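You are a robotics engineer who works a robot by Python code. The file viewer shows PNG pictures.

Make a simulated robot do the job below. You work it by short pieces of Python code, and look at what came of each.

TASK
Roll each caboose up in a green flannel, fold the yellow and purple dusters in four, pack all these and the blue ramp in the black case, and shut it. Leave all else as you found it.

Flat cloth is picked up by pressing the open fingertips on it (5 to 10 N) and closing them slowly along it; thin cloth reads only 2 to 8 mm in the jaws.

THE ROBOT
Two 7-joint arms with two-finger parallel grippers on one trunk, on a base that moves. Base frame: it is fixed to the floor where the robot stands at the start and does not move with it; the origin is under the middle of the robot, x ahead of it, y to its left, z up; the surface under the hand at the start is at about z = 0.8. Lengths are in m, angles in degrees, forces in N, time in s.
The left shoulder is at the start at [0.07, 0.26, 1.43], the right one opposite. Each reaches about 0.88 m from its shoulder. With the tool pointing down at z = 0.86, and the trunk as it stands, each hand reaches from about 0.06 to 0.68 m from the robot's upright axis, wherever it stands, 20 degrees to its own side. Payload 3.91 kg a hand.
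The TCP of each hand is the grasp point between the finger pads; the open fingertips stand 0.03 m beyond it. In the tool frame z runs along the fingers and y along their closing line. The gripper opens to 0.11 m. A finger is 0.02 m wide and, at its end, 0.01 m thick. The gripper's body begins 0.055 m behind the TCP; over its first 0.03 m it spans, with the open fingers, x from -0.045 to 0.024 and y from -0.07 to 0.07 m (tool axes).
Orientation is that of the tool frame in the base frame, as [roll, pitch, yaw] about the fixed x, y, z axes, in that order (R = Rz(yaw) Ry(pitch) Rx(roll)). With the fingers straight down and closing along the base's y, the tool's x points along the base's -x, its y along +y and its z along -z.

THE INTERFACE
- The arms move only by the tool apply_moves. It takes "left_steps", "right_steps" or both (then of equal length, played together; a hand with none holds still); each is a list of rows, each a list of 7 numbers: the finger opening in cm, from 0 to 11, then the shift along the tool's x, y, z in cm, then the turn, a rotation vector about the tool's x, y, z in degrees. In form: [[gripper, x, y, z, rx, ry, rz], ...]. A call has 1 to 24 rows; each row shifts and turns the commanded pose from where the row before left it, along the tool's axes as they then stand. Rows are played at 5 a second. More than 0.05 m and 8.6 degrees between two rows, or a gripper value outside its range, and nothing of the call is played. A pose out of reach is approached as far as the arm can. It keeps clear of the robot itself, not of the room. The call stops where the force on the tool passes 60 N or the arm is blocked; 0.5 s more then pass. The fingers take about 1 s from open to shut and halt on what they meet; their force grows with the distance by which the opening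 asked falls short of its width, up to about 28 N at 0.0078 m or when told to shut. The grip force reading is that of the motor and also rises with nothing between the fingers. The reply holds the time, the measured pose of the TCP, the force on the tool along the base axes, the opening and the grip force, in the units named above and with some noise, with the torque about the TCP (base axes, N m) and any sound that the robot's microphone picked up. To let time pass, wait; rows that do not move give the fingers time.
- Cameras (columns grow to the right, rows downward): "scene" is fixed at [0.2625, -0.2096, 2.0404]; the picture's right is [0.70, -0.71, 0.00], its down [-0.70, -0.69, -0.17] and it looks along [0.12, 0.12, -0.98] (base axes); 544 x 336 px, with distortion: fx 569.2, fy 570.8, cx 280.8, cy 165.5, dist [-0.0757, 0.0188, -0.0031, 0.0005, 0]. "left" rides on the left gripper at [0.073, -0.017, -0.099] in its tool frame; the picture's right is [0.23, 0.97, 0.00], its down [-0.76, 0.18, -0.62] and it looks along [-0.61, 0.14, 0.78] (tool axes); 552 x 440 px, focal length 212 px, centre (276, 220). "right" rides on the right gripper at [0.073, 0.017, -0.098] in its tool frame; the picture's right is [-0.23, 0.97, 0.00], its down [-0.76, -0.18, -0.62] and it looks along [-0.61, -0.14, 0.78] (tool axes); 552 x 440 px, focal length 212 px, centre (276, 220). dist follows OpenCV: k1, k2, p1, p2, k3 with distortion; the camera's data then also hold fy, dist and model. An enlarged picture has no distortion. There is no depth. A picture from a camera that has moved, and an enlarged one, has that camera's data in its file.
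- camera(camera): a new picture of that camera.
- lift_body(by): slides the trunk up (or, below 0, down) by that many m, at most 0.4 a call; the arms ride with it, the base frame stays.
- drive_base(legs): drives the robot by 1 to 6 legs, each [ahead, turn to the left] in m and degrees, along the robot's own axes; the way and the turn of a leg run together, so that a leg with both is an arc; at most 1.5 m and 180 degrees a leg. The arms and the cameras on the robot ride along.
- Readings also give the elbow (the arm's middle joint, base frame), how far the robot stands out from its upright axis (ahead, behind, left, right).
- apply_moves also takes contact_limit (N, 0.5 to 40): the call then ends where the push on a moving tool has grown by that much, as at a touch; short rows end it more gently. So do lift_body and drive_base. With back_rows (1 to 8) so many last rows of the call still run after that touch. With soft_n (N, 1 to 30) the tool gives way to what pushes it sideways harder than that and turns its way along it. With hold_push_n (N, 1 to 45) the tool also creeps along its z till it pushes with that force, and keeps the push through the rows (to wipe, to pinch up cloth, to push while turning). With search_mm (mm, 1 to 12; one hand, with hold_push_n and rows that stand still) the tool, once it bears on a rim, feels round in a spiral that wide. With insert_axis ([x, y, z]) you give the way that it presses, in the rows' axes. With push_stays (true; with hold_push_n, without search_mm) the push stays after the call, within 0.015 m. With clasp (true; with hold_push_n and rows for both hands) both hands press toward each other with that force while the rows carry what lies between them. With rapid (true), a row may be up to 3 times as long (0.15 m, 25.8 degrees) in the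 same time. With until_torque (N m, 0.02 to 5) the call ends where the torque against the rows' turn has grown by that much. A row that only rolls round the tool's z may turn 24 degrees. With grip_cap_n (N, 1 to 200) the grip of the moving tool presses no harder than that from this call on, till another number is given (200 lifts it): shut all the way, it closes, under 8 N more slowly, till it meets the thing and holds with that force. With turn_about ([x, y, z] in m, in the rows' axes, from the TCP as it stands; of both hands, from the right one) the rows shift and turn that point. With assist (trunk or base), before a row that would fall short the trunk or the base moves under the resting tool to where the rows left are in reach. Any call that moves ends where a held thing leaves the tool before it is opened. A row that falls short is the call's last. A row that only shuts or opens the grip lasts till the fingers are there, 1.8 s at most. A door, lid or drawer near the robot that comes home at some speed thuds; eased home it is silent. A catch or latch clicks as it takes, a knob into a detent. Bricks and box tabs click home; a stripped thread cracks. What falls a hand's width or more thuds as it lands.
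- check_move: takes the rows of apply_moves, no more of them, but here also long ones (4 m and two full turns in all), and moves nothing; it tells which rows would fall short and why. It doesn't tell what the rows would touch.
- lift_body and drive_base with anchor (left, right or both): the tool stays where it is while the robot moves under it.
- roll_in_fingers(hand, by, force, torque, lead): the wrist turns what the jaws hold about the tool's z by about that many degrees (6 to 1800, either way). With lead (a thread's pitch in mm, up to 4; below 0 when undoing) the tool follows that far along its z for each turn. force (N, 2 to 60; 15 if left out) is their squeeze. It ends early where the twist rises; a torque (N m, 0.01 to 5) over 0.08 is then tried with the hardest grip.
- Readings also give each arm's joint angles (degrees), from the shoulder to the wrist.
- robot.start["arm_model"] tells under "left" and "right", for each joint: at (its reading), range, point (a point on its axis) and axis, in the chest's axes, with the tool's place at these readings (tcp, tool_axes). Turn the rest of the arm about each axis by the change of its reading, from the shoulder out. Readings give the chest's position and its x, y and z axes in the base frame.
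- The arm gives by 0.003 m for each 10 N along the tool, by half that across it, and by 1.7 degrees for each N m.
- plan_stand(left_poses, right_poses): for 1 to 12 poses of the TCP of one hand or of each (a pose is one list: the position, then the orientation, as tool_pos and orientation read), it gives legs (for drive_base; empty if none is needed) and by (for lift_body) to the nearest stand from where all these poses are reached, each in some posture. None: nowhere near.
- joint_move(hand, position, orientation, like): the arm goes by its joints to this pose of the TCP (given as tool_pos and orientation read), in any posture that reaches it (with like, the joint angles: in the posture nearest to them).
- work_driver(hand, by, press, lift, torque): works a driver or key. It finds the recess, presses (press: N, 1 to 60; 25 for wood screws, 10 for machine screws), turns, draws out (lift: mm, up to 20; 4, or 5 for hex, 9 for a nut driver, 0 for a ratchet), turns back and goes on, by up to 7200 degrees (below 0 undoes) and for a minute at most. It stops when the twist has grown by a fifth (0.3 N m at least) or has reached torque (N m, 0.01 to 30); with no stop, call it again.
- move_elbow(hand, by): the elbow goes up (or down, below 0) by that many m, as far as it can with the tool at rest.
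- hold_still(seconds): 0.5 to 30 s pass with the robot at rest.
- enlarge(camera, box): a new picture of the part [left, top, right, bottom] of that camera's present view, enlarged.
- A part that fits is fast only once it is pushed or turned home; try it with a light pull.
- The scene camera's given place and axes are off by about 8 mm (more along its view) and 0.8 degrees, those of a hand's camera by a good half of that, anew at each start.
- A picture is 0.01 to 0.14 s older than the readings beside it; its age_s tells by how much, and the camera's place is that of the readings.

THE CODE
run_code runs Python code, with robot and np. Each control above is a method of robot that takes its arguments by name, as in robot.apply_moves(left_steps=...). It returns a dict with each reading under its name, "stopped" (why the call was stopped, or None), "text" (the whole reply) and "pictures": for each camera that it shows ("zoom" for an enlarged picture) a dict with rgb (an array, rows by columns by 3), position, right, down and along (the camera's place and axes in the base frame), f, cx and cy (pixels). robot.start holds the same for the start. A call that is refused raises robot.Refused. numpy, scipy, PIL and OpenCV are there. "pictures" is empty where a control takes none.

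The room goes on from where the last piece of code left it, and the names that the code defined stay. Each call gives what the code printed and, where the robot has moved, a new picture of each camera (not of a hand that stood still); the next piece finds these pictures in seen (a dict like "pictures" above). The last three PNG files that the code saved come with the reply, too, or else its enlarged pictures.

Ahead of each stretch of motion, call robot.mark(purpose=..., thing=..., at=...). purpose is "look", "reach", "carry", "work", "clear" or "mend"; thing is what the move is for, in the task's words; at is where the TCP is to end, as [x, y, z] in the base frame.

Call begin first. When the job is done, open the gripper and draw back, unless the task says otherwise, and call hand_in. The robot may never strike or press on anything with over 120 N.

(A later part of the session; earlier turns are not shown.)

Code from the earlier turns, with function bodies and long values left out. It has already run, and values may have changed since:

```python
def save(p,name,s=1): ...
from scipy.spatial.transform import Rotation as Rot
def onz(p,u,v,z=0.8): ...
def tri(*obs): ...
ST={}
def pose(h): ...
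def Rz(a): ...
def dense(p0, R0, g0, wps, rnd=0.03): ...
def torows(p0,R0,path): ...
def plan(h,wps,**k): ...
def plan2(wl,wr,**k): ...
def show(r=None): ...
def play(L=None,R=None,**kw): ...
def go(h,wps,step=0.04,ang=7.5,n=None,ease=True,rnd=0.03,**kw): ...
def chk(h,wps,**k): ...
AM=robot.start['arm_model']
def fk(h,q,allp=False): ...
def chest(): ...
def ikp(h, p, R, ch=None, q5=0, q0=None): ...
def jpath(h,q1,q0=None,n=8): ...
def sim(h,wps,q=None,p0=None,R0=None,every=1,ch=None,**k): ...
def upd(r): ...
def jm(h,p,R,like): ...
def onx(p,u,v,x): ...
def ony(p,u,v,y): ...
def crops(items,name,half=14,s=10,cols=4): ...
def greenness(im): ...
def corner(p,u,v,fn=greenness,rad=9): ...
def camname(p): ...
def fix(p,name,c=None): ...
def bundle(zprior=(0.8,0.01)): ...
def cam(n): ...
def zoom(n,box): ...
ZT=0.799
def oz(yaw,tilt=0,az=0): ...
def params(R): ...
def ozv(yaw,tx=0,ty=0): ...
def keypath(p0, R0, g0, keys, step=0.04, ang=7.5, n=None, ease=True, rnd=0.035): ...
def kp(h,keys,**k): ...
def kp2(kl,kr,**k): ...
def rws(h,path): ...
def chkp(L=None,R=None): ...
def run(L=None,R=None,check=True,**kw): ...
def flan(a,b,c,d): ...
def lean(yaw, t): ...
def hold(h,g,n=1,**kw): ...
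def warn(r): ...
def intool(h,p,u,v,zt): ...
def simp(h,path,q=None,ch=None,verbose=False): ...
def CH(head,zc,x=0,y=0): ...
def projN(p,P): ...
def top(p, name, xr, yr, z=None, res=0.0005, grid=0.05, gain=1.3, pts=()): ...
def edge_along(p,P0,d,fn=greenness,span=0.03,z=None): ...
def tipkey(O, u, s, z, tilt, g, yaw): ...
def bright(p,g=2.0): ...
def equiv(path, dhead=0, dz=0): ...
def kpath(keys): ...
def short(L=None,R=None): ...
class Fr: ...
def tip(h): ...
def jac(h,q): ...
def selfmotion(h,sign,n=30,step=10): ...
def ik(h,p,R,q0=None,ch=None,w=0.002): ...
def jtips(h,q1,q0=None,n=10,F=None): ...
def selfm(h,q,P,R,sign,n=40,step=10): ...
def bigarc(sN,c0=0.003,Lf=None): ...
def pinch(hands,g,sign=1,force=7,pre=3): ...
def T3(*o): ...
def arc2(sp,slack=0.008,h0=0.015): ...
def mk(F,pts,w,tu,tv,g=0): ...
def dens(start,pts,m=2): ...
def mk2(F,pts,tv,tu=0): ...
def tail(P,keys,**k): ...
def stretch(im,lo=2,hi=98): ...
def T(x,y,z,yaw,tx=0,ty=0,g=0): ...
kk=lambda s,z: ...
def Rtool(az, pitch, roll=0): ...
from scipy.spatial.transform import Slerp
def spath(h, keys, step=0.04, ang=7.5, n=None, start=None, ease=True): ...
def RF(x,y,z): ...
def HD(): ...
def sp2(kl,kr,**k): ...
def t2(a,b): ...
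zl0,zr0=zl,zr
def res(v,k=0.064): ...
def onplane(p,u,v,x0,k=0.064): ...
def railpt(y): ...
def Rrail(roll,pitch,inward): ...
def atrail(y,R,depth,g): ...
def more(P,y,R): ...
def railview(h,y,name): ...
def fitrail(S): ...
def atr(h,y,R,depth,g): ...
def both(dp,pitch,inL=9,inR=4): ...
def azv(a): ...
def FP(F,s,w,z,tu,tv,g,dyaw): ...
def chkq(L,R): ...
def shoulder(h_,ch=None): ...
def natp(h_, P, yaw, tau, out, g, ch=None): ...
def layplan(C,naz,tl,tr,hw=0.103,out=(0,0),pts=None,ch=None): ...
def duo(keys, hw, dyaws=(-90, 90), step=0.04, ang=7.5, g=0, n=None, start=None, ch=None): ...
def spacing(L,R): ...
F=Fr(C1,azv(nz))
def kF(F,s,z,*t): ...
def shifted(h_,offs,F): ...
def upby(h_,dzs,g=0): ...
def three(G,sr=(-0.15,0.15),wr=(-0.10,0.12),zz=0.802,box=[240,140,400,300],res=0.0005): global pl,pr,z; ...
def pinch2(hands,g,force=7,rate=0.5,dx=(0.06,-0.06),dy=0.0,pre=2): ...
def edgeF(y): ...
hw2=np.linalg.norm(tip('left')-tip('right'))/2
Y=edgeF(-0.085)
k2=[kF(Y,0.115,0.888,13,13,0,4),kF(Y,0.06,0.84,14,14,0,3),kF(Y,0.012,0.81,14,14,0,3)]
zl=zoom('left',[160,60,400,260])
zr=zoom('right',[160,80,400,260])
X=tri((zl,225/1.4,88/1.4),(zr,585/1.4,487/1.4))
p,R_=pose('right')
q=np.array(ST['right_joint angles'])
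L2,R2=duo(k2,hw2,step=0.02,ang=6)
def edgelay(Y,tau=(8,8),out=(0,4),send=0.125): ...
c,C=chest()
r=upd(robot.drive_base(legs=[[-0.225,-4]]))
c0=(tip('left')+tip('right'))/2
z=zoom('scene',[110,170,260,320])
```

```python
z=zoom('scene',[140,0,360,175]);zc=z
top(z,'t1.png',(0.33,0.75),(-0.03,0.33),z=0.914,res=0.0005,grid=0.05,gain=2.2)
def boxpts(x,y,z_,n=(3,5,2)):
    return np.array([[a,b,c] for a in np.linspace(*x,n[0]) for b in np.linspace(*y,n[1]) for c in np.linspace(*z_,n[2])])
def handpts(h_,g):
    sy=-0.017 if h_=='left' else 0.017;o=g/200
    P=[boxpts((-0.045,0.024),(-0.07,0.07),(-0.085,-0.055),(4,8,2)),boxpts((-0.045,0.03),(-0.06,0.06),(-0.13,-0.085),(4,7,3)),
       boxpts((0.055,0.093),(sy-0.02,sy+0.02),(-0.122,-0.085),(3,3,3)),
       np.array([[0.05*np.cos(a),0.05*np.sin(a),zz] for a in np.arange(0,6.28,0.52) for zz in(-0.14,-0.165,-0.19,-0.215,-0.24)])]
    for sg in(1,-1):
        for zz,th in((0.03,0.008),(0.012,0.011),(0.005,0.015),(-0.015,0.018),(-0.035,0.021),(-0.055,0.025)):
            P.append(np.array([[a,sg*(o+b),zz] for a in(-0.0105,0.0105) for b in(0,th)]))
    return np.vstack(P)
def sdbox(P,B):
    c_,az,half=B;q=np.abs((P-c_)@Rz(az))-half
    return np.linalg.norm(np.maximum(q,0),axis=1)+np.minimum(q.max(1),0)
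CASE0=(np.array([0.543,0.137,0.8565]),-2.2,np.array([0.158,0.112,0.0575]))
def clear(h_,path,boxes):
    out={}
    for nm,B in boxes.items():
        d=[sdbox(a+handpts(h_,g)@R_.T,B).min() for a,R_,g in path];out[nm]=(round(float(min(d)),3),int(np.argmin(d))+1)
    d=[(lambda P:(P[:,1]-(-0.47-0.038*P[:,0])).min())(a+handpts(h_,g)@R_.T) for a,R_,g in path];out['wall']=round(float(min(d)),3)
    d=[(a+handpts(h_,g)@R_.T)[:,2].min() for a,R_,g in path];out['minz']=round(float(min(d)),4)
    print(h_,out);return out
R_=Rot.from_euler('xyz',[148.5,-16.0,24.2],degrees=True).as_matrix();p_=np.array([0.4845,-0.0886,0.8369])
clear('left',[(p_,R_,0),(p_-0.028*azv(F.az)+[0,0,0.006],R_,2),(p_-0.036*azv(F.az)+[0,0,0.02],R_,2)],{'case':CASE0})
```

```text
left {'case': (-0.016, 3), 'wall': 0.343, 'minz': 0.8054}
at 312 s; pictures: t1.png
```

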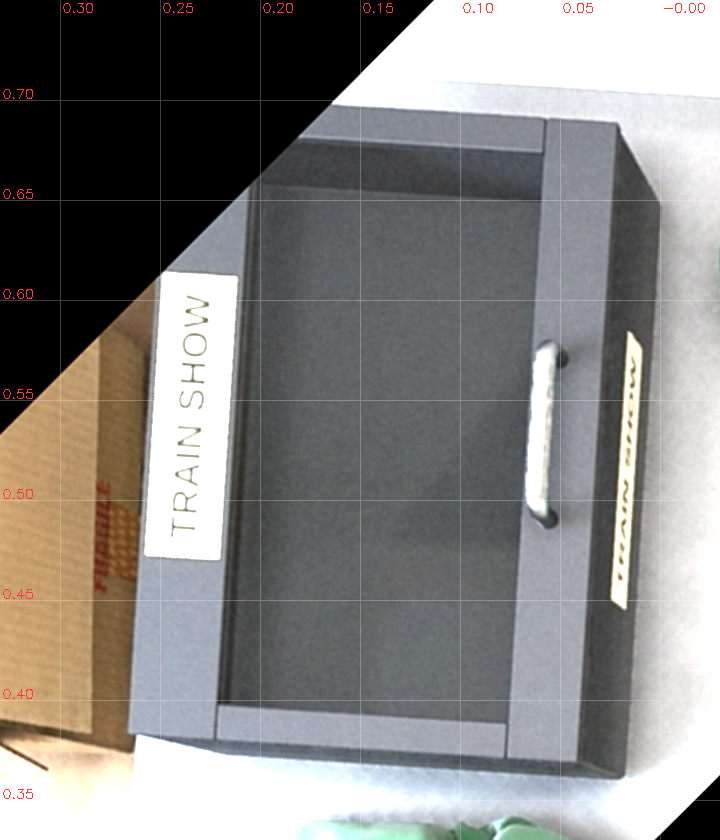

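```python
CASE=(np.array([0.5356,0.1435,0.8565]),-3.6,np.array([0.160,0.1127,0.0575]))
ROLL2=(np.array([0.30,0.14,0.822]),-3.6,np.array([0.04,0.10,0.024]));ROLL1=(np.array([0.635,-0.115,0.822]),-4,np.array([0.052,0.108,0.024]))
OBS={'case':CASE,'roll1':ROLL1,'roll2':ROLL2}
hh=HD();c,C=chest()
for h_ in('left','right'):
    p,R_=pose(h_);P=[]
    for t in np.linspace(0,1,9):
        c2=c+0.205*t*azv(hh+1.5*t)+[0,0,-0.101];M_=Rz(3*t);P.append((c2+M_@(p-c),M_@R_,0.4))
    clear(h_,P,OBS);print(P[-1][0]+0.03*P[-1][1][:,2])
r=upd(robot.lift_body(by=-0.101));show(r)
r=upd(robot.drive_base(legs=[[0.205,3]]));show(r)
print(tip('left'),tip('right'))
Y=Fr(np.array([0.30,-0.085,0.0]),azv(-3.6))
three(Y,(-0.10,0.12),(-0.11,0.11),0.804,box=[180,140,330,290])
```

```text
left {'case': (0.024, 9), 'roll1': (0.19, 9), 'roll2': (0.015, 4), 'wall': 0.414, 'minz': 0.8213}
[ 0.3505 -0.0373  0.8242]
right {'case': (0.116, 6), 'roll1': (0.202, 9), 'roll2': (0.103, 2), 'wall': 0.254, 'minz': 0.8224}
[ 0.3442 -0.1406  0.825 ]
left [0.1674, 0.0525, 0.8542] [172.6, 9.3, 82.2] F [0.5, 0.3, -0.3] w 0.0036 gf 28.0 el [-0.017, 0.332, 0.945] q [-7.2, 0.1, -22.9, 120.2, -8.4, -101.8, -34.5]
right [0.152, -0.0538, 0.8537] [-167.1, -1.7, -97.4] F [-0.3, 0.6, 0.5] w 0.0043 gf 3.8 el [0.041, -0.262, 1.173] q [67.7, -1.1, -106.9, 96.7, -73.7, -36.8, 71.9]
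t 314.2 base [-0.1947, 0.1509, -32.1] chest [-0.1924, 0.1484, 1.3241] out [0.49, 0.28, 0.32, 0.32]
left [0.3481, -0.0334, 0.8538] [172.6, 9.4, 85.2] F [0.2, 0.0, 0.1] w 0.0036 gf 28.3 el [0.15, 0.236, 0.945] q [-7.3, 0.1, -22.8, 120.1, -8.4, -101.7, -34.5]
right [0.3384, -0.1406, 0.8541] [-167.1, -1.7, -94.5] F [-0.1, 0.6, 0.8] w 0.0043 gf 3.5 el [0.239, -0.355, 1.173] q [67.7, -1.1, -106.9, 96.7, -73.7, -36.8, 71.9]
t 316.6 base [-0.0186, 0.0418, -29.1] chest [-0.0161, 0.0437, 1.324] out [0.49, 0.28, 0.32, 0.32]
[ 0.3515 -0.0386  0.8244] [ 0.345  -0.142   0.8249]
at 317 s; pictures: scene, right, left, a.png
```

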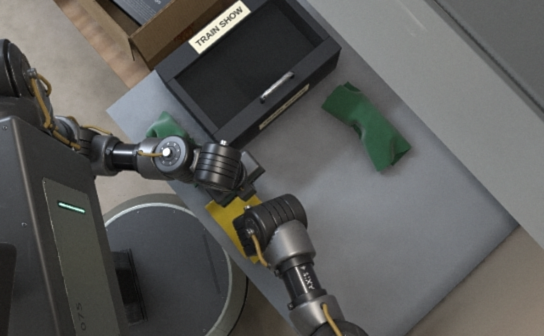

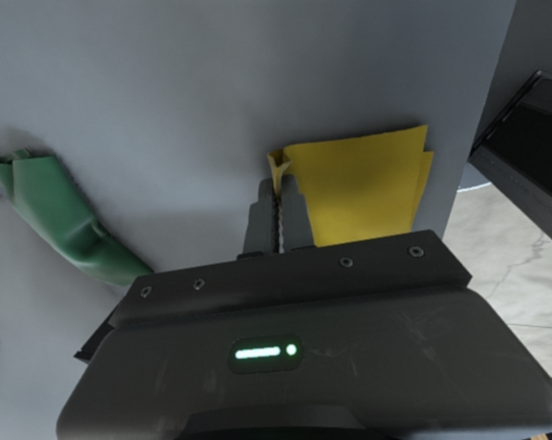

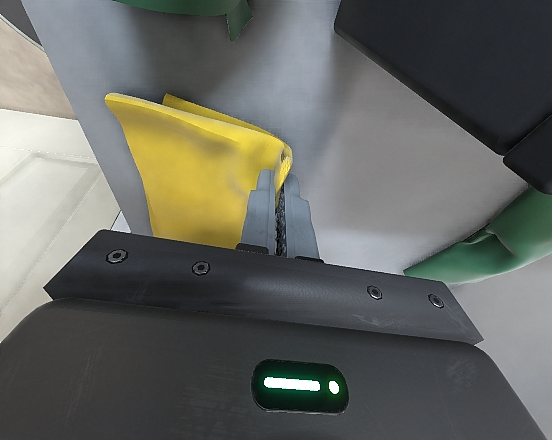

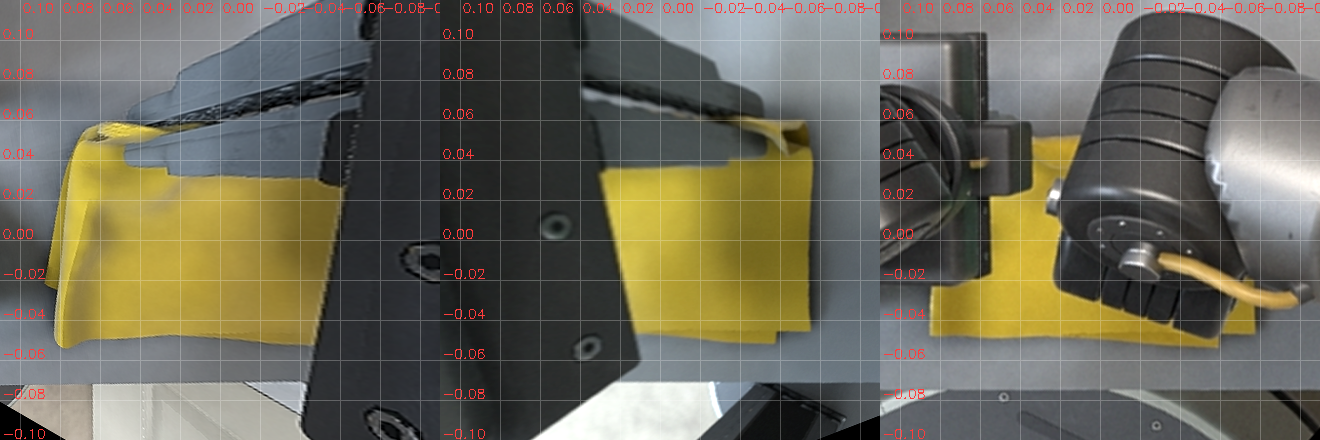

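```python
def rel(h_,offs,u,rot=None):
    p,R=pose(h_);t=p+0.03*R[:,2];out=[];v=np.array([-u[1],u[0],0])
    for ds,dz,g,a in offs:
        B=Rot.from_rotvec(np.radians(a)*v).as_matrix()@R;out.append((t+ds*u+[0,0,dz]-0.03*B[:,2],B,g))
    return out
offs=[(0.003,-0.005,0,2),(0.007,-0.011,0,4),(0.008,-0.013,1.0,5),(0.009,-0.013,1.6,5),(0.015,-0.014,1.8,5),(0.025,-0.014,1.8,5),(0.036,-0.013,1.8,4),(0.044,-0.007,2.0,2),(0.046,0.002,2.4,0)]
L=rel('left',offs,azv(-3.6));R=rel('right',offs,azv(-3.6))
print(params(L[4][1]),params(R[4][1]))
clear('left',L,OBS);clear('right',R,OBS);simp('left',L);simp('right',R);print(chkq(L,R))
```

```text
(np.float64(-93.77558280292463), np.float64(1.6819310057739005), np.float64(-9.602681480887822)) (np.float64(85.77395641676685), np.float64(7.743234782462076), np.float64(-2.3546030892811727))
left {'case': (-0.005, 6), 'roll1': (0.142, 8), 'roll2': (0.056, 7), 'wall': 0.412, 'minz': 0.808}
right {'case': (0.136, 7), 'roll1': (0.154, 8), 'roll2': (0.136, 7), 'wall': 0.251, 'minz': 0.8082}
left 9 rows; err 0.0 elbow [0.14 0.19 0.95] [0.17 0.22 0.95] j5pt y 0.05 j5 -7.0 -6.0 j6 -103.0 end q [  -3.   -3.  -16.  116.   -7. -102.  -43.]
right 9 rows; err 0.0 elbow [ 0.24 -0.35  1.17] [ 0.25 -0.34  1.18] j5pt y -0.15 j5 -73.0 -70.0 j6 -34.0 end q [  69.   -3. -106.   87.  -70.  -32.   63.]
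every row is in reach
at 317 s; pictures: scene
```

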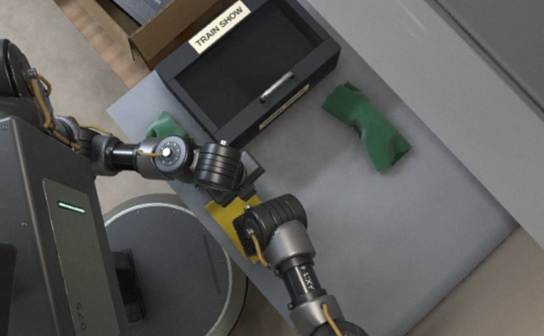

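```python
def rel2(h_,offs,u,dy,lean):
    p,R=pose(h_);t=p+0.03*R[:,2];out=[];v=np.array([-u[1],u[0],0])
    for i,(ds,dz,g,a) in enumerate(offs):
        f=min(1,(i+1)/3)
        B=Rot.from_rotvec(np.radians(a)*v).as_matrix()@Rot.from_rotvec(np.radians(lean*f)*u).as_matrix()@R;out.append((t+ds*u+dy*f*v+[0,0,dz]-0.03*B[:,2],B,g))
    return out
for lean,lr in((7,0),(7,3),(5,0)):
    L=rel2('left',offs,azv(-3.6),-0.008,lean);R=rel2('right',offs,azv(-3.6),-0.008,lr)
    print(np.round(params(L[4][1]),1),np.round(params(R[4][1]),1));clear('left',L,OBS);print(chkq(L,R))
```

```text
[-94.5   2.   -2.7] [85.8  7.7 -2.4]
left {'case': (0.007, 7), 'roll1': (0.144, 8), 'roll2': (0.063, 1), 'wall': 0.392, 'minz': 0.8093}
every row is in reach
[-94.5   2.   -2.7] [85.3  7.9  0.6]
left {'case': (0.007, 7), 'roll1': (0.144, 8), 'roll2': (0.063, 1), 'wall': 0.392, 'minz': 0.8093}
every row is in reach
[-94.3   1.9  -4.6] [85.8  7.7 -2.4]
left {'case': (0.004, 7), 'roll1': (0.143, 8), 'roll2': (0.063, 1), 'wall': 0.395, 'minz': 0.809}
every row is in reach
at 317 s; pictures: scene
```

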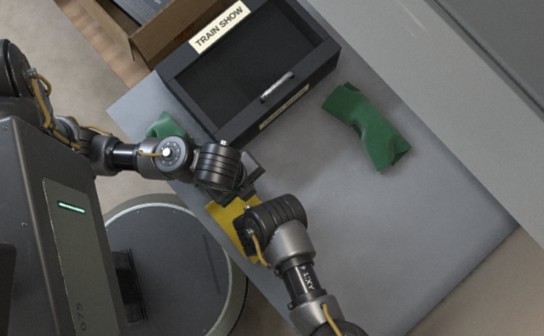

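```python
L=rel2('left',offs,azv(-3.6),-0.010,9);R=rel2('right',offs,azv(-3.6),-0.010,4)
clear('left',L,OBS)
robot.mark(purpose='clear',thing='yellow duster',at=(R[-1][0]+[0,0,0.1]).tolist())
r=run(L,R)
r=upd(robot.lift_body(by=0.103));show(r)
three(Y,(-0.10,0.12),(-0.12,0.10),0.804,box=[180,140,330,290])
zl=zoom('left',[100,60,380,260]);zr=zoom('right',[220,100,460,260])
save(bright(zl,1.1),'l.png',1.4);save(bright(zr,1.5),'r.png',1.4)
```

```text
left {'case': (0.011, 7), 'roll1': (0.144, 8), 'roll2': (0.065, 1), 'wall': 0.386, 'minz': 0.8097}
left 9 rows; err 0.0 elbow [0.16 0.19 0.94] [0.21 0.22 0.95] j5pt y 0.02 j5 -10.0 -8.0 j6 -110.0 end q [   4.    0.  -26.  111.  -10. -109.  -31.]
right 9 rows; err 0.0 elbow [ 0.23 -0.37  1.17] [ 0.23 -0.36  1.18] j5pt y -0.18 j5 -72.0 -66.0 j6 -34.0 end q [  69.    2. -104.   89.  -66.  -31.   59.]
check: left hand would fall short: row 3 (row 3: the arm would meet the robot's body; short by 0.005 m and 3.0 degrees; another posture of the arm reaches the last pose; with assist the robot looks for a place from which the rows are in reach)
Traceback (most recent call last):
  File "code163", line 4, in <module>
    r=run(L,R)
  File "code17", line 61, in run
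    if not ok:raise RuntimeError('not moved')
              ^^^^^^^^^^^^^^^^^^^^^^^^^^^^^^^
RuntimeError: not moved
at 317 s; pictures: scene
```

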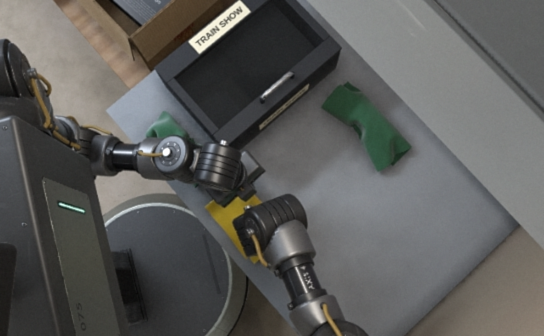

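```python
L=rel2('left',offs,azv(-3.6),-0.009,7);R=rel2('right',offs,azv(-3.6),-0.009,3)
clear('left',L,OBS)
robot.mark(purpose='clear',thing='yellow duster',at=(R[-1][0]+[0,0,0.1]).tolist())
r=run(L,R)
r=upd(robot.lift_body(by=0.103));show(r)
three(Y,(-0.10,0.12),(-0.12,0.10),0.804,box=[180,140,330,290])
zl=zoom('left',[100,60,380,260]);zr=zoom('right',[220,100,460,260])
save(bright(zl,1.1),'l.png',1.4);save(bright(zr,1.5),'r.png',1.4)
```

```text
left {'case': (0.007, 7), 'roll1': (0.144, 8), 'roll2': (0.064, 1), 'wall': 0.391, 'minz': 0.8093}
left 9 rows; err 0.0 elbow [0.16 0.2  0.94] [0.2  0.22 0.95] j5pt y 0.02 j5 -9.0 -8.0 j6 -108.0 end q [   2.    0.  -24.  112.   -9. -108.  -33.]
right 9 rows; err 0.0 elbow [ 0.23 -0.37  1.17] [ 0.24 -0.36  1.18] j5pt y -0.18 j5 -72.0 -67.0 j6 -34.0 end q [  69.    1. -105.   89.  -67.  -31.   60.]
check: every row is in reach
left [0.3941, -0.0485, 0.8559] [173.1, 2.5, 85.3] F [0.5, 0.0, -0.1] w 0.024 gf 0.1 el [0.232, 0.222, 0.949] q [5.0, 5.1, -32.8, 112.0, 8.2, -107.8, -40.2]
right [0.384, -0.1545, 0.8564] [-167.3, 1.2, -94.2] F [-0.3, 0.1, 0.5] w 0.0238 gf 0.1 el [0.243, -0.365, 1.193] q [71.1, -0.1, -107.9, 89.3, -64.4, -29.5, 61.5]
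t 319.2 base [-0.0187, 0.0418, -29.1] chest [-0.0152, 0.0432, 1.3241] out [0.49, 0.28, 0.35, 0.32]
  !! stops so far: 1
  !! stopped: the arm was blocked (arm near the robot's body); the commanded pose is now the measured one
STOPPED: the arm was blocked (arm near the robot's body); the commanded pose is now the measured one
left [0.3958, -0.05, 0.8711] [172.8, 2.1, 85.3] F [0.3, 0.2, 0.1] w 0.024 gf 0.0 el [0.238, 0.222, 0.963] q [5.7, 5.6, -33.9, 112.2, 8.8, -108.4, -39.6]
right [0.3857, -0.1554, 0.8713] [-167.3, 1.2, -94.2] F [0.1, 0.2, 0.3] w 0.0238 gf 0.1 el [0.244, -0.365, 1.208] q [71.5, -0.2, -108.0, 89.6, -64.6, -29.3, 61.9]
t 320.2 base [-0.0186, 0.0418, -29.1] chest [-0.0134, 0.0425, 1.337] out [0.5, 0.28, 0.35, 0.32]
at 320 s; pictures: scene, right, left, a.png, l.png, r.png
```

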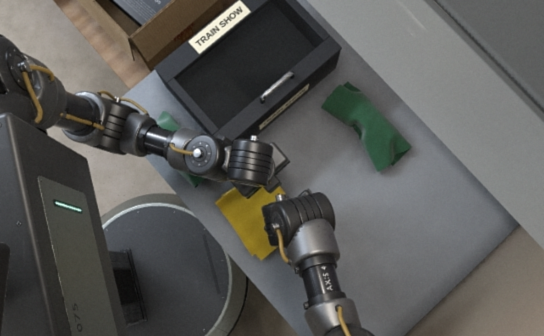

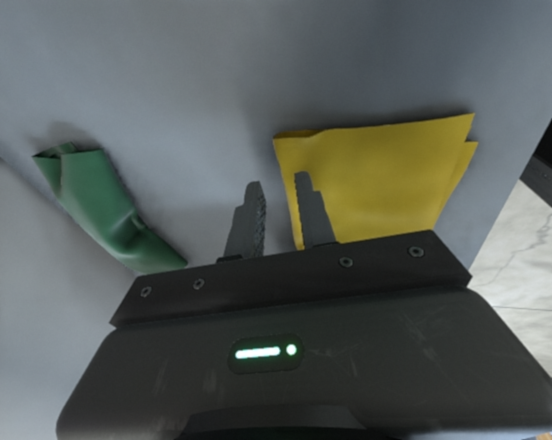

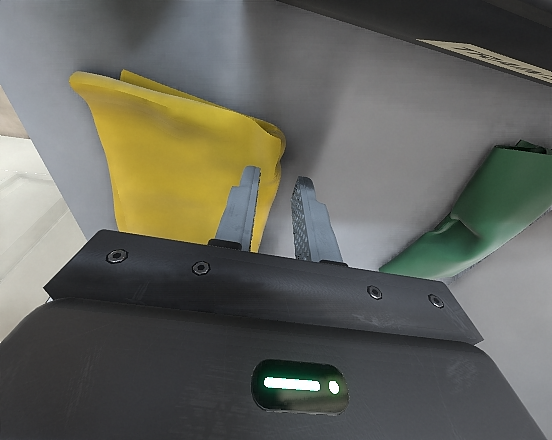

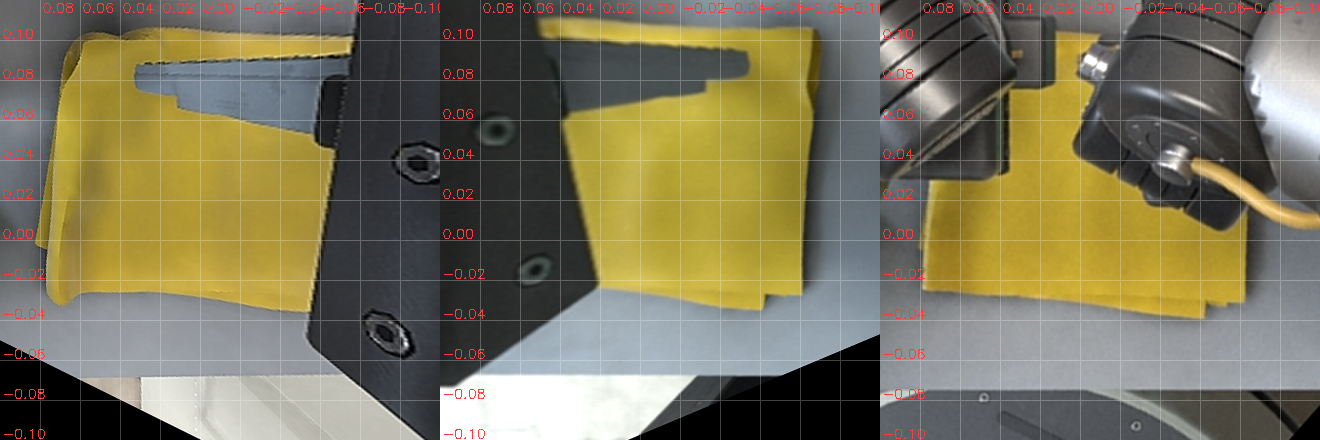

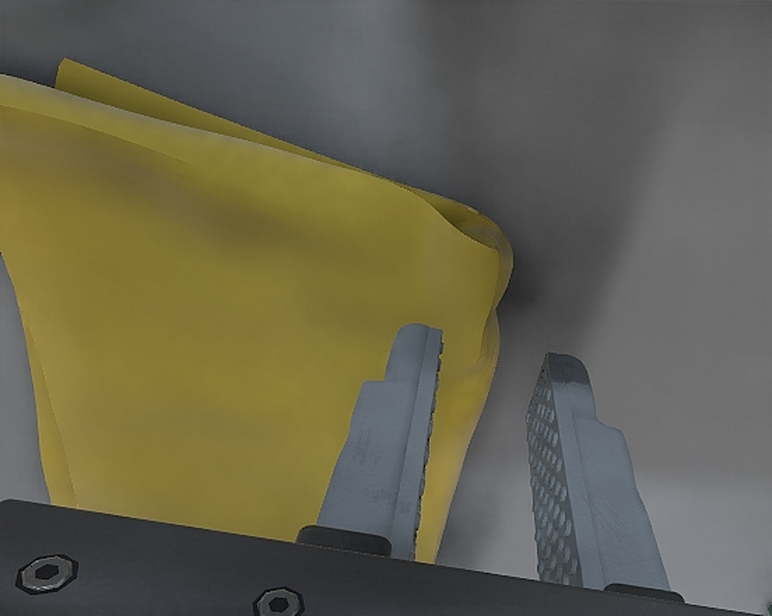

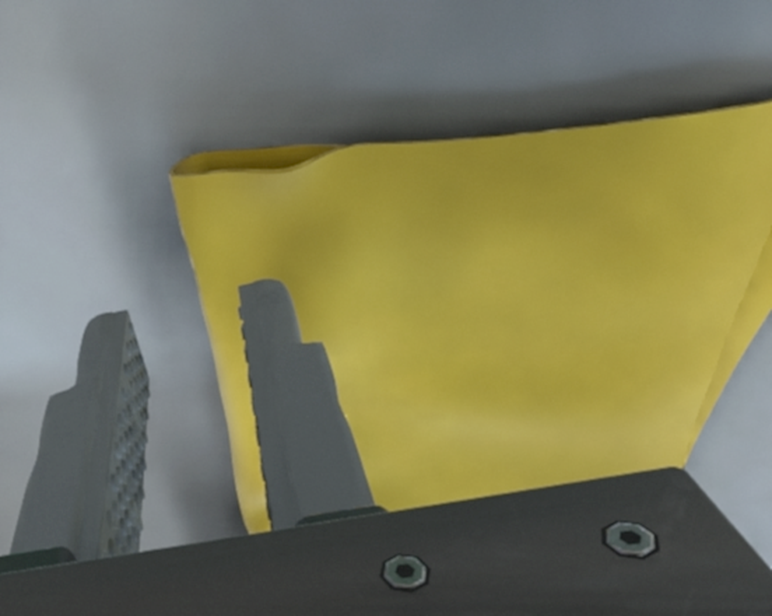

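```python
t=tip('left');y0=params(pose('left')[1])[0]
P=spath('left',[natp('left',t+[0.012,-0.002,0.04],y0-5,14,6,3),natp('left',t+[0.06,-0.025,0.14],y0-15,32,6,3.6)],step=0.035)
clear('left',P,OBS);simp('left',P);print(chkq(P,None))
robot.mark(purpose='reach',thing='purple duster',at=[0.62,-0.23,1.26])
r=run(L=P)
r=upd(robot.lift_body(by=0.089));show(r)
```

```text
left {'case': (0.045, 1), 'roll1': (0.157, 2), 'roll2': (0.089, 1), 'wall': 0.38, 'minz': 0.8524}
left 6 rows; err 0.0 elbow [0.25 0.23 0.96] [0.3  0.24 0.98] j5pt y 0.02 j5 4.0 8.0 j6 -108.0 end q [  13.   11.  -35.  130.    4. -106.  -47.]
every row is in reach
left 6 rows; err 0.0 elbow [0.25 0.23 0.96] [0.3  0.24 0.98] j5pt y 0.02 j5 4.0 8.0 j6 -108.0 end q [  13.   11.  -35.  130.    4. -106.  -47.]
check: every row is in reach
  !! stops so far: 1
left [0.445, -0.0655, 1.007] [148.6, 9.3, 67.9] F [0.1, 0.7, 0.0] w 0.036 gf 0.0 el [0.292, 0.232, 0.977] q [12.5, 10.9, -34.2, 130.4, 3.3, -105.6, -46.6]
right [0.3843, -0.1548, 0.8713] [-167.3, 1.2, -94.2] F [-0.2, 0.3, 0.4] w 0.0238 gf 0.1 el [0.244, -0.365, 1.208] q [71.4, -0.2, -108.0, 89.5, -64.5, -29.3, 61.8]
t 322.2 base [-0.0187, 0.0418, -29.1] chest [-0.0152, 0.0432, 1.3373] out [0.5, 0.28, 0.39, 0.32]
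  !! stops so far: 1
left [0.4454, -0.0659, 1.0952] [148.7, 9.2, 67.9] F [0.5, 0.2, -0.1] w 0.036 gf 0.1 el [0.294, 0.233, 1.067] q [12.7, 11.3, -34.8, 130.2, 3.8, -105.4, -46.5]
right [0.3846, -0.1547, 0.9593] [-167.3, 1.2, -94.2] F [-0.3, 0.0, 0.5] w 0.0238 gf 0.1 el [0.243, -0.365, 1.296] q [71.1, -0.2, -107.9, 89.3, -64.4, -29.4, 61.5]
t 323.8 base [-0.0187, 0.0418, -29.1] chest [-0.0148, 0.043, 1.4271] out [0.5, 0.28, 0.39, 0.32]
at 324 s; pictures: scene, right, left
```

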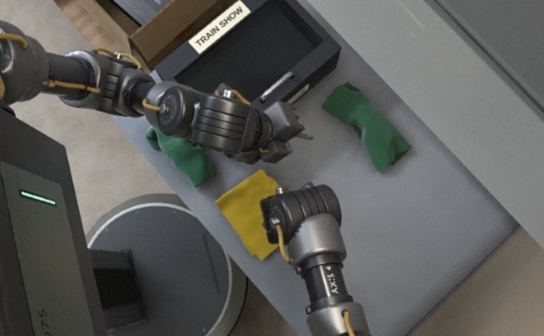

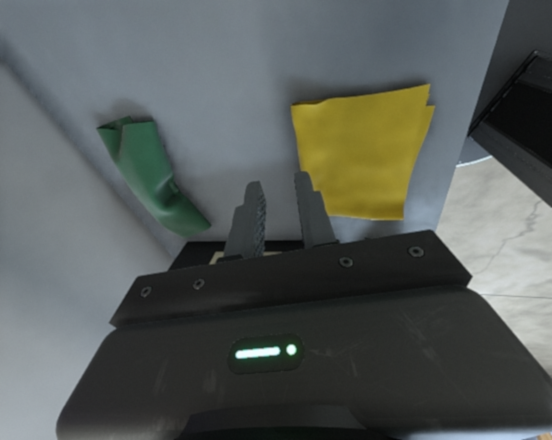

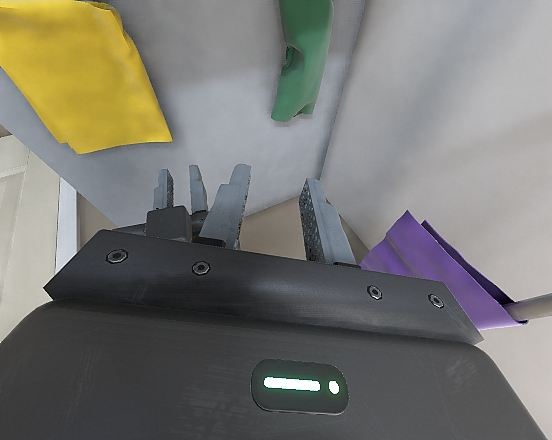

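```python
ps=cam('scene');print('table corner',onz(ps,517,222,ZT),'wall/table',onz(ps,420,333,ZT))
print('bracket',tri((zl0,520/1.8,742/1.8),(zr0,300/1.8,62/1.8)))
pL_,pR_=-0.239,-0.4405
RLp=Rrail(-90,38,17);RRp=Rrail(-90,38,11)
print(np.degrees(np.arctan2(RLp[1,2],RLp[0,2])),np.degrees(np.arctan2(RRp[1,2],RRp[0,2])))
for h_,yy,R_ in(('left',pL_,RLp),('right',pR_,RRp)):
    a=atr(h_,yy,R_,0.003,3.6);q,e,ea,pts=ikp(h_,a[0],R_,q5=0);print(h_,q.round(0),round(e,4),pts[3].round(3),pts[5].round(3));clear(h_,[a],{})
tgt=atr('right',pR_,RRp,-0.07,3.6);tp=tgt[0]+[0,0.015,-0.01]
qt,e,ea,pts=ikp('right',tp,RRp,q5=0);print(tp,qt.round(0),e)
jpath('right',qt)
```

```text
table corner [ 0.715  -0.5044  0.799 ] wall/table [ 0.3924 -0.5104  0.799 ]
bracket (array([ 0.6285, -0.4887,  1.2397]), [0.0013, 0.0013])
-24.86514776799191 -17.516647813114076
left [ 51.   6. -44.  95.  -0. -91. -31.] 0.0 [0.452 0.1   1.208] [ 0.489 -0.165  1.367]
left {'wall': 0.237, 'minz': 1.2147}
right [ 50.  -9.  -8.  76.   0. -74.  82.] 0.0 [ 0.217 -0.312  1.211] [ 0.472 -0.388  1.371]
right {'wall': 0.026, 'minz': 1.2165}
[ 0.5613 -0.4015  1.2904] [ 46.  -8. -12.  94.   0. -87.  85.] 3.433175098891678e-16
0.0 tcp [ 0.384 -0.154  0.959] z [ 0.22  0.01 -0.98] el [ 0.244 -0.364  1.296] wr [ 0.342 -0.155  1.145]
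0.12 tcp [ 0.446 -0.078  1.02 ] z [ 0.43  0.2  -0.88] el [ 0.242 -0.355  1.282] wr [ 0.364 -0.116  1.187]
0.25 tcp [ 0.504 -0.039  1.1  ] z [ 0.62  0.3  -0.72] el [ 0.24  -0.346  1.269] wr [ 0.385 -0.096  1.237]
0.38 tcp [ 0.553 -0.04   1.185] z [ 0.78  0.29 -0.55] el [ 0.236 -0.338  1.257] wr [ 0.405 -0.096  1.29 ]
0.5 tcp [ 0.59  -0.08   1.259] z [ 0.88  0.2  -0.42] el [ 0.232 -0.331  1.244] wr [ 0.422 -0.117  1.34 ]
0.62 tcp [ 0.611 -0.15   1.311] z [ 0.93  0.05 -0.36] el [ 0.226 -0.325  1.23 ] wr [ 0.434 -0.159  1.38 ]
0.75 tcp [ 0.613 -0.236  1.334] z [ 0.92 -0.1  -0.39] el [ 0.219 -0.319  1.217] wr [ 0.439 -0.216  1.407]
0.88 tcp [ 0.596 -0.324  1.325] z [ 0.85 -0.21 -0.48] el [ 0.21  -0.313  1.203] wr [ 0.434 -0.284  1.416]
1.0 tcp [ 0.561 -0.401  1.291] z [ 0.76 -0.24 -0.6 ] el [ 0.2   -0.307  1.188] wr [ 0.417 -0.356  1.405]
at 324 s; pictures: none, as the robot has not moved
```

```python
p,R_=pose('right');y0=params(R_)[0];print(params(R_),params(RRp))
for ym in(0,180):
    midR=natp('right',np.array([0.47,-0.29,1.06]),ym-8,32,0,3)
    P=spath('right',[midR,(tp,RRp,3.6)],ang=14);print('via yaw',ym)
    q,e,E_=simp('right',P);print(E_[::2].round(2).tolist());print(chkq(None,P));clear('right',P,OBS)
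for tgt_ in(natp('right',np.array([0.45,-0.28,1.02]),80,25,0,3),natp('right',np.array([0.45,-0.28,1.02]),10,25,0,3)):
    qt,e,ea,pts=ikp('right',tgt_[0],tgt_[1],q5=0);print(qt.round(0),e);jpath('right',qt,n=6)
```

```text
(np.float64(85.6664538817871), np.float64(12.753249357648416), np.float64(0.2469196075976821)) (np.float64(-99.03764729699961), np.float64(50.36872315931384), np.float64(-15.897288900972109))
via yaw 0
right 16 rows; err 0.0 elbow [ 0.16 -0.5   1.26] [ 0.24 -0.38  1.33] j5pt y -0.42 j5 -82.0 -63.0 j6 -74.0 end q [ 60.   4. -18.  84. -80. -74. 172.]
[[0.24, -0.38, 1.3], [0.21, -0.42, 1.3], [0.19, -0.45, 1.3], [0.18, -0.47, 1.31], [0.17, -0.48, 1.32], [0.16, -0.5, 1.32], [0.16, -0.48, 1.3], [0.2, -0.41, 1.26]]
every row is in reach
right {'case': (0.183, 1), 'roll1': (0.187, 2), 'roll2': (0.211, 1), 'wall': 0.056, 'minz': 0.9309}
via yaw 180
right 15 rows; err 0.0 elbow [ 0.19 -0.44  1.31] [ 0.25 -0.37  1.61] j5pt y -0.35 j5 -64.0 -26.0 j6 -32.0 end q [ 122.    8. -142.   93.  -26.  -21. -116.]
[[0.25, -0.37, 1.31], [0.25, -0.39, 1.35], [0.24, -0.41, 1.4], [0.23, -0.44, 1.44], [0.23, -0.43, 1.49], [0.22, -0.42, 1.54], [0.21, -0.41, 1.58], [0.19, -0.41, 1.61]]
every row is in reach
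right {'case': (0.191, 1), 'roll1': (0.188, 2), 'roll2': (0.218, 1), 'wall': 0.056, 'minz': 0.9328}
[ 19.  -8. -21. 101.  -0. -97. -87.] 5.280359526763478e-14
0.0 tcp [ 0.384 -0.154  0.959] z [ 0.22  0.01 -0.98] el [ 0.244 -0.364  1.296] wr [ 0.342 -0.155  1.145]
0.17 tcp [ 0.431 -0.047  1.009] z [ 0.44  0.26 -0.86] el [ 0.23  -0.346  1.251] wr [ 0.346 -0.096  1.172]
0.33 tcp [ 0.48  -0.007  1.08 ] z [ 0.64  0.33 -0.69] el [ 0.211 -0.326  1.209] wr [ 0.357 -0.07   1.212]
0.5 tcp [ 0.52  -0.036  1.135] z [ 0.77  0.23 -0.59] el [ 0.186 -0.305  1.171] wr [ 0.372 -0.08   1.247]
0.67 tcp [ 0.534 -0.114  1.147] z [ 0.78  0.06 -0.62] el [ 0.155 -0.284  1.137] wr [ 0.385 -0.124  1.265]
0.83 tcp [ 0.507 -0.205  1.113] z [ 0.65 -0.07 -0.75] el [ 0.12  -0.261  1.108] wr [ 0.383 -0.192  1.256]
1.0 tcp [ 0.437 -0.279  1.047] z [ 0.42 -0.05 -0.91] el [ 0.08  -0.237  1.084] wr [ 0.358 -0.269  1.219]
[ 19.  -8. -21. 101.   0. -97. -17.] 1.1102839551152778e-14
0.0 tcp [ 0.384 -0.154  0.959] z [ 0.22  0.01 -0.98] el [ 0.244 -0.364  1.296] wr [ 0.342 -0.155  1.145]
0.17 tcp [ 0.431 -0.047  1.009] z [ 0.44  0.26 -0.86] el [ 0.23  -0.346  1.251] wr [ 0.346 -0.096  1.172]
0.33 tcp [ 0.48  -0.007  1.08 ] z [ 0.64  0.33 -0.69] el [ 0.211 -0.326  1.209] wr [ 0.357 -0.07   1.212]
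0.5 tcp [ 0.52  -0.036  1.135] z [ 0.77  0.23 -0.59] el [ 0.186 -0.305  1.171] wr [ 0.372 -0.08   1.247]
0.67 tcp [ 0.534 -0.114  1.147] z [ 0.78  0.06 -0.62] el [ 0.155 -0.284  1.137] wr [ 0.385 -0.124  1.265]
0.83 tcp [ 0.507 -0.205  1.113] z [ 0.65 -0.07 -0.75] el [ 0.12  -0.261  1.108] wr [ 0.383 -0.192  1.256]
1.0 tcp [ 0.437 -0.279  1.047] z [ 0.42 -0.05 -0.91] el [ 0.08  -0.237  1.084] wr [ 0.358 -0.269  1.219]
at 324 s; pictures: scene
```

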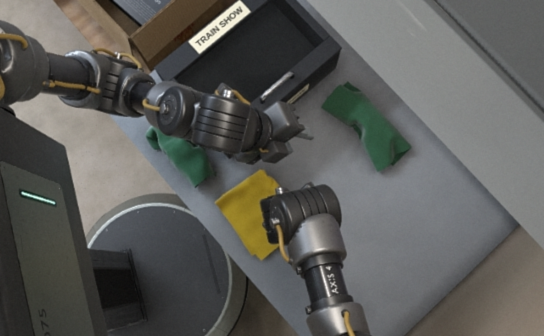

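```python
from scipy.spatial import cKDTree
from scipy.optimize import minimize
c,C=chest();q0=np.array(ST['right_joint angles'],float)
def armpts(h_,q,g=3):
    a,B,pts=fk(h_,q,True);a=C@a+c;B=C@B;pts=(C@pts.T).T+c
    return a,B,pts,a+HP[h_]@B.T
HP={'left':handpts('left',3.6)[::2],'right':handpts('right',3)[::2]}
aL,BL,ptsL,PL_=armpts('left',np.array(ST['left_joint angles'],float));treeL=cKDTree(PL_)
qt,_,_,_=ikp('right',tp,RRp,q5=0)
def segstats(qa,qb,n=7):
    o=[]
    for t in np.linspace(0,1,n):
        a,B,pts,P=armpts('right',qa+(qb-qa)*t)
        dl=min(treeL.query(P)[0].min(),treeL.query(pts[4])[0]-0.055)
        o.append([dl,pts[3][1],(P[:,1]+0.47+0.038*P[:,0]).min(),P[:,2].min(),P[:,0].max(),*a])
    return np.array(o)
rg=np.array(AM['right']['range'])
def cost(q1):
    S=np.vstack([segstats(q0,q1),segstats(q1,qt)]);ln=np.linalg.norm(np.diff(S[:,5:],axis=0),axis=1).sum()
    pen=np.maximum(0.06-S[:,0],0).sum()+2*np.maximum(-0.366-S[:,1],0).sum()+np.maximum(0.045-S[:,2],0).sum()+np.maximum(0.925-S[:,3],0).sum()+np.maximum(S[:,4]-0.60,0).sum()
    lim=np.maximum(rg[:,0]+4-q1,0).sum()+np.maximum(q1-rg[:,1]+4,0).sum()+max(0,-(5+0.23*max(q1[0],0))-q1[1])
    return 20*pen+ln+0.05*lim+0.0005*(np.abs(q1-q0).sum()+np.abs(qt-q1).sum())
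best=[]
rng=np.random.default_rng(0)
for i in range(4):
    s0=(q0+qt)/2+rng.normal(0,1,7)*[8,3,15,12,25,15,20]
    f=minimize(cost,s0,method='Powell',options=dict(maxfev=700));best.append((f.fun,f.x));print(round(f.fun,3),f.x.round(0))
q1=min(best,key=lambda b:b[0])[1]
print(np.vstack([segstats(q0,q1),segstats(q1,qt)]).round(3))
```

```text
6.58 [ 63.  -5. -50. 165. -18. -52.  99.]
10.551 [  58.   -7.  -78.   84.  -30. -111.   80.]
4.385 [  44.    5.  -42.   81.  -24. -109.   62.]
4.297 [144.  -7. -52. 107. -39. -74.  69.]
[[ 0.034 -0.364  0.236  0.927  0.437  0.384 -0.154  0.959]
 [ 0.005 -0.366  0.256  1.082  0.535  0.504 -0.132  1.116]
 [ 0.06  -0.359  0.286  1.272  0.6    0.567 -0.099  1.303]
 [ 0.153 -0.344  0.326  1.437  0.597  0.563 -0.053  1.496]
 [ 0.263 -0.321  0.374  1.578  0.529  0.496  0.001  1.671]
 [ 0.359 -0.29   0.417  1.645  0.41   0.376  0.057  1.807]
 [ 0.437 -0.254  0.453  1.683  0.252  0.221  0.11   1.892]
 [ 0.437 -0.254  0.453  1.683  0.252  0.221  0.11   1.892]
 [ 0.421 -0.294  0.412  1.697  0.331  0.3    0.027  1.897]
 [ 0.4   -0.323  0.338  1.697  0.421  0.39  -0.071  1.866]
 [ 0.353 -0.34   0.24   1.664  0.511  0.479 -0.176  1.788]
 [ 0.306 -0.343  0.154  1.587  0.582  0.548 -0.274  1.66 ]
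 [ 0.27  -0.332  0.094  1.443  0.615  0.581 -0.353  1.488]
 [ 0.235 -0.307  0.063  1.259  0.596  0.561 -0.401  1.291]]
at 324 s; pictures: none, as the robot has not moved
```

```python
def armcloud(h_,q):
    a,B,pts,P=armpts(h_,q)
    seg=np.vstack([np.linspace(pts[1],pts[3],8),np.linspace(pts[3],pts[5],8)]);return a,B,pts,P,seg
def armgap(qL,qR):
    _,_,_,P1,s1=armcloud('left',qL);a,B,pts,P2,s2=armcloud('right',qR)
    t1=cKDTree(P1);t1s=cKDTree(s1)
    return min(t1.query(P2)[0].min(),t1.query(s2)[0].min()-0.055,t1s.query(P2)[0].min()-0.055,t1s.query(s2)[0].min()-0.11),a,B,pts,P2
lt=atr('left',pL_,RLp,-0.05,3.6)
PLp=spath('left',[(np.array([0.50,-0.11,1.22]),Slerp([0,1],Rot.from_matrix([pose('left')[1],RLp]))(0.6).as_matrix(),3.6),lt]);qLp,_,_=simp('left',PLp);print(chkq(PLp,None))
for P_,tau,yaw in(((0.43,-0.27,0.93),8,-100),((0.44,-0.30,0.95),15,-100),((0.46,-0.32,0.98),22,-100)):
    tg=natp('right',np.array(P_),yaw,tau,0,3);qq,e,ea,pts=ikp('right',tg[0],tg[1],q5=0);print(P_,qq.round(0),round(e,4))
    for t in np.linspace(0,1,7):
        g_,a,B,pts,P2=armgap(qLp,q0+(qq-q0)*t);print('  ',round(g_,3),a.round(3),'el',pts[3].round(2),'case',round(sdbox(P2,CASE).min(),3))
```

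```text
left 9 rows; err 0.0 elbow [0.31 0.1  1.07] [0.45 0.22 1.2 ] j5pt y -0.09 j5 -6.0 3.0 j6 -114.0 end q [  51.    5.  -41.  104.   -6. -101.  -28.]
left hand would fall short: row 4, 5, 6, 7, 8, 9 (row 4: the arm would meet the robot's body; short by 0.023 m and 2.0 degrees; another posture of the arm reaches the last pose; with assist the robot looks for a place from which the rows are in reach)
(0.43, -0.27, 0.93) [ 21.  -9. -22.  83.   0. -98.  94.] 0.0
   0.108 [ 0.384 -0.154  0.959] el [ 0.24 -0.36  1.3 ] case 0.183
   0.065 [ 0.445 -0.062  1.004] el [ 0.23 -0.34  1.25] case 0.098
   0.024 [ 0.502 -0.035  1.06 ] el [ 0.21 -0.32  1.21] case 0.126
   0.005 [ 0.542 -0.071  1.094] el [ 0.19 -0.3   1.18] case 0.174
   0.016 [ 0.549 -0.145  1.085] el [ 0.16 -0.28  1.14] case 0.214
   0.042 [ 0.509 -0.221  1.033] el [ 0.13 -0.26  1.12] case 0.233
   0.099 [ 0.426 -0.27   0.96 ] el [ 0.1  -0.24  1.09] case 0.25
(0.44, -0.3, 0.95) [ 20.  -7. -19.  88.   0. -95.  91.] 0.0
   0.108 [ 0.384 -0.154  0.959] el [ 0.24 -0.36  1.3 ] case 0.183
   0.065 [ 0.442 -0.058  1.007] el [ 0.23 -0.35  1.25] case 0.097
   0.023 [ 0.498 -0.03   1.069] el [ 0.21 -0.33  1.21] case 0.132
   0.003 [ 0.541 -0.068  1.109] el [ 0.19 -0.31  1.17] case 0.186
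   0.021 [ 0.551 -0.149  1.104] el [ 0.16 -0.29  1.14] case 0.231
   0.04 [ 0.515 -0.236  1.054] el [ 0.12 -0.27  1.11] case 0.256
   0.103 [ 0.432 -0.299  0.979] el [ 0.09 -0.24  1.09] case 0.282
(0.46, -0.32, 0.98) [ 21.  -7. -17.  91.   0. -92.  89.] 0.0
   0.108 [ 0.384 -0.154  0.959] el [ 0.24 -0.36  1.3 ] case 0.183
   0.064 [ 0.441 -0.054  1.01 ] el [ 0.23 -0.35  1.25] case 0.097
   0.02 [ 0.498 -0.024  1.078] el [ 0.21 -0.33  1.21] case 0.139
   -0.008 [ 0.543 -0.063  1.126] el [ 0.19 -0.31  1.18] case 0.201
   0.014 [ 0.557 -0.148  1.129] el [ 0.16 -0.29  1.14] case 0.249
   0.029 [ 0.527 -0.244  1.083] el [ 0.13 -0.27  1.11] case 0.277
   0.102 [ 0.449 -0.318  1.008] el [ 0.09 -0.25  1.09] case 0.308
at 324 s; pictures: scene
```

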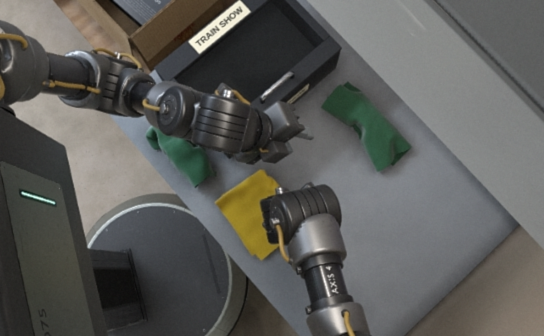

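```python
pl=cam('left');p,R_=pose('left')
def recam(pic,p0,R0,p1,R1):
    q=dict(pic);M_=R1@R0.T;q['position']=p1+M_@(np.array(pic['position'])-p0)
    for k_ in('right','down','along'):q[k_]=M_@np.array(pic[k_])
    return q
old=recam(pl,p,R_,np.array([0.1174,0.2172,0.8613]),Rot.from_euler('xyz',[-179.9,-0.1,-90.1],degrees=True).as_matrix())
print('far leg',onz(old,507,330,0),'bench leg',onz(old,210,113,0),onz(old,200,195,0))
sh=shoulder('left');print(sh)
for az,rr,zz in((60,0.55,1.2),(75,0.55,1.2),(85,0.55,1.2)):
    ks=[]
    for a,pt,ro,r_,z_ in((-15,-35,-70,0.49,1.15),((az-15)/2,-20,-35,0.53,1.19),(az,-8,0,rr,zz)):
        ks.append((np.r_[(sh+r_*azv(a))[:2],z_],Rtool(a,pt,ro),3.6))
    P=spath('left',ks,step=0.048,ang=8.2);print(az,P[-1][0]);simp('left',P);print(chkq(P,None));clear('left',P,OBS)
```

```text
far leg [-2.5273  1.7258  0.    ] bench leg [ 0.3598  0.4037 -0.    ] [0.3987 0.8186 0.    ]
[0.1733 0.2357 1.4271]
60 [0.4483 0.712  1.2   ]
left 23 rows; err 0.0 elbow [0.07 0.24 1.06] [0.32 0.54 1.22] j5pt y 0.06 j5 5.0 55.0 j6 -104.0 end q [ -52.   30.   45.  116.   55.  -53. -149.]
every row is in reach
left {'case': (0.165, 2), 'roll1': (0.236, 2), 'roll2': (0.267, 1), 'wall': 0.392, 'minz': 1.0605}
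75 [0.3156 0.7669 1.2   ]
left 25 rows; err 0.0 elbow [0.01 0.24 1.06] [0.32 0.47 1.17] j5pt y 0.06 j5 -1.0 46.0 j6 -104.0 end q [ -47.   14.   63.  117.   45.  -51. -155.]
every row is in reach
left {'case': (0.166, 2), 'roll1': (0.236, 2), 'roll2': (0.267, 1), 'wall': 0.393, 'minz': 1.0608}
85 [0.2212 0.7836 1.2   ]
left 27 rows; err 0.0001 elbow [0.02 0.24 1.06] [0.32 0.4  1.12] j5pt y 0.06 j5 -13.0 38.0 j6 -104.0 end q [ -34.    4.   84.  117.   31.  -48. -163.]
every row is in reach
left {'case': (0.166, 2), 'roll1': (0.236, 2), 'roll2': (0.267, 1), 'wall': 0.393, 'minz': 1.0608}
at 324 s; pictures: scene
```

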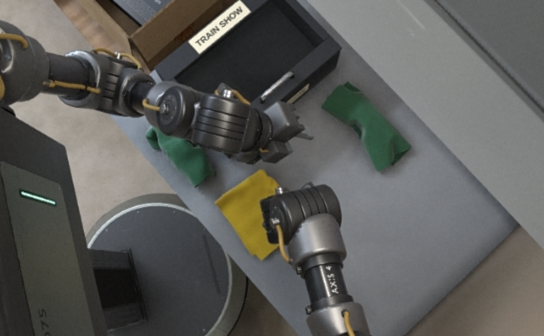

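```python
ks=[(np.r_[(sh+0.40*azv(5))[:2],1.12],Rtool(8,-45,-50),3.6),(np.r_[(sh+0.46*azv(55))[:2],1.15],Rtool(57,-22,0),3.6)]
P=spath('left',ks,step=0.046,ang=8.2);print(P[-1][0]);clear('left',P,OBS)
robot.mark(purpose='look',thing='blue ramp',at=P[-1][0].tolist())
r=run(L=P)
pl=cam('left');save(bright(pl,1.3),'l.png',2)
```

```text
[0.4371 0.6125 1.15  ]
left {'case': (0.148, 2), 'roll1': (0.236, 3), 'roll2': (0.255, 1), 'wall': 0.401, 'minz': 1.0565}
left 18 rows; err 0.0002 elbow [0.15 0.25 1.07] [0.3  0.6  1.32] j5pt y 0.06 j5 -84.0 27.0 j6 -107.0 end q [-66.  50.  53. 130. -84. -91.  -2.]
check: every row is in reach
  !! stops so far: 1
left [0.4371, 0.6128, 1.1492] [179.6, -67.9, 57.4] F [0.3, 0.4, 0.0] w 0.036 gf 0.0 el [0.15, 0.6, 1.3209] q [-66.7, 50.1, 53.3, 129.9, -83.7, -90.9, -1.6]
right [0.3848, -0.1548, 0.96] [-167.3, 1.2, -94.2] F [0.1, 0.0, 0.3] w 0.0238 gf 0.0 el [0.244, -0.365, 1.296] q [71.3, -0.1, -107.8, 89.4, -64.6, -29.4, 61.6]
t 328.1 base [-0.0187, 0.0418, -29.1] chest [-0.0148, 0.0433, 1.4263] out [0.5, 0.28, 0.75, 0.32]
at 328 s; pictures: scene, left, l.png
```

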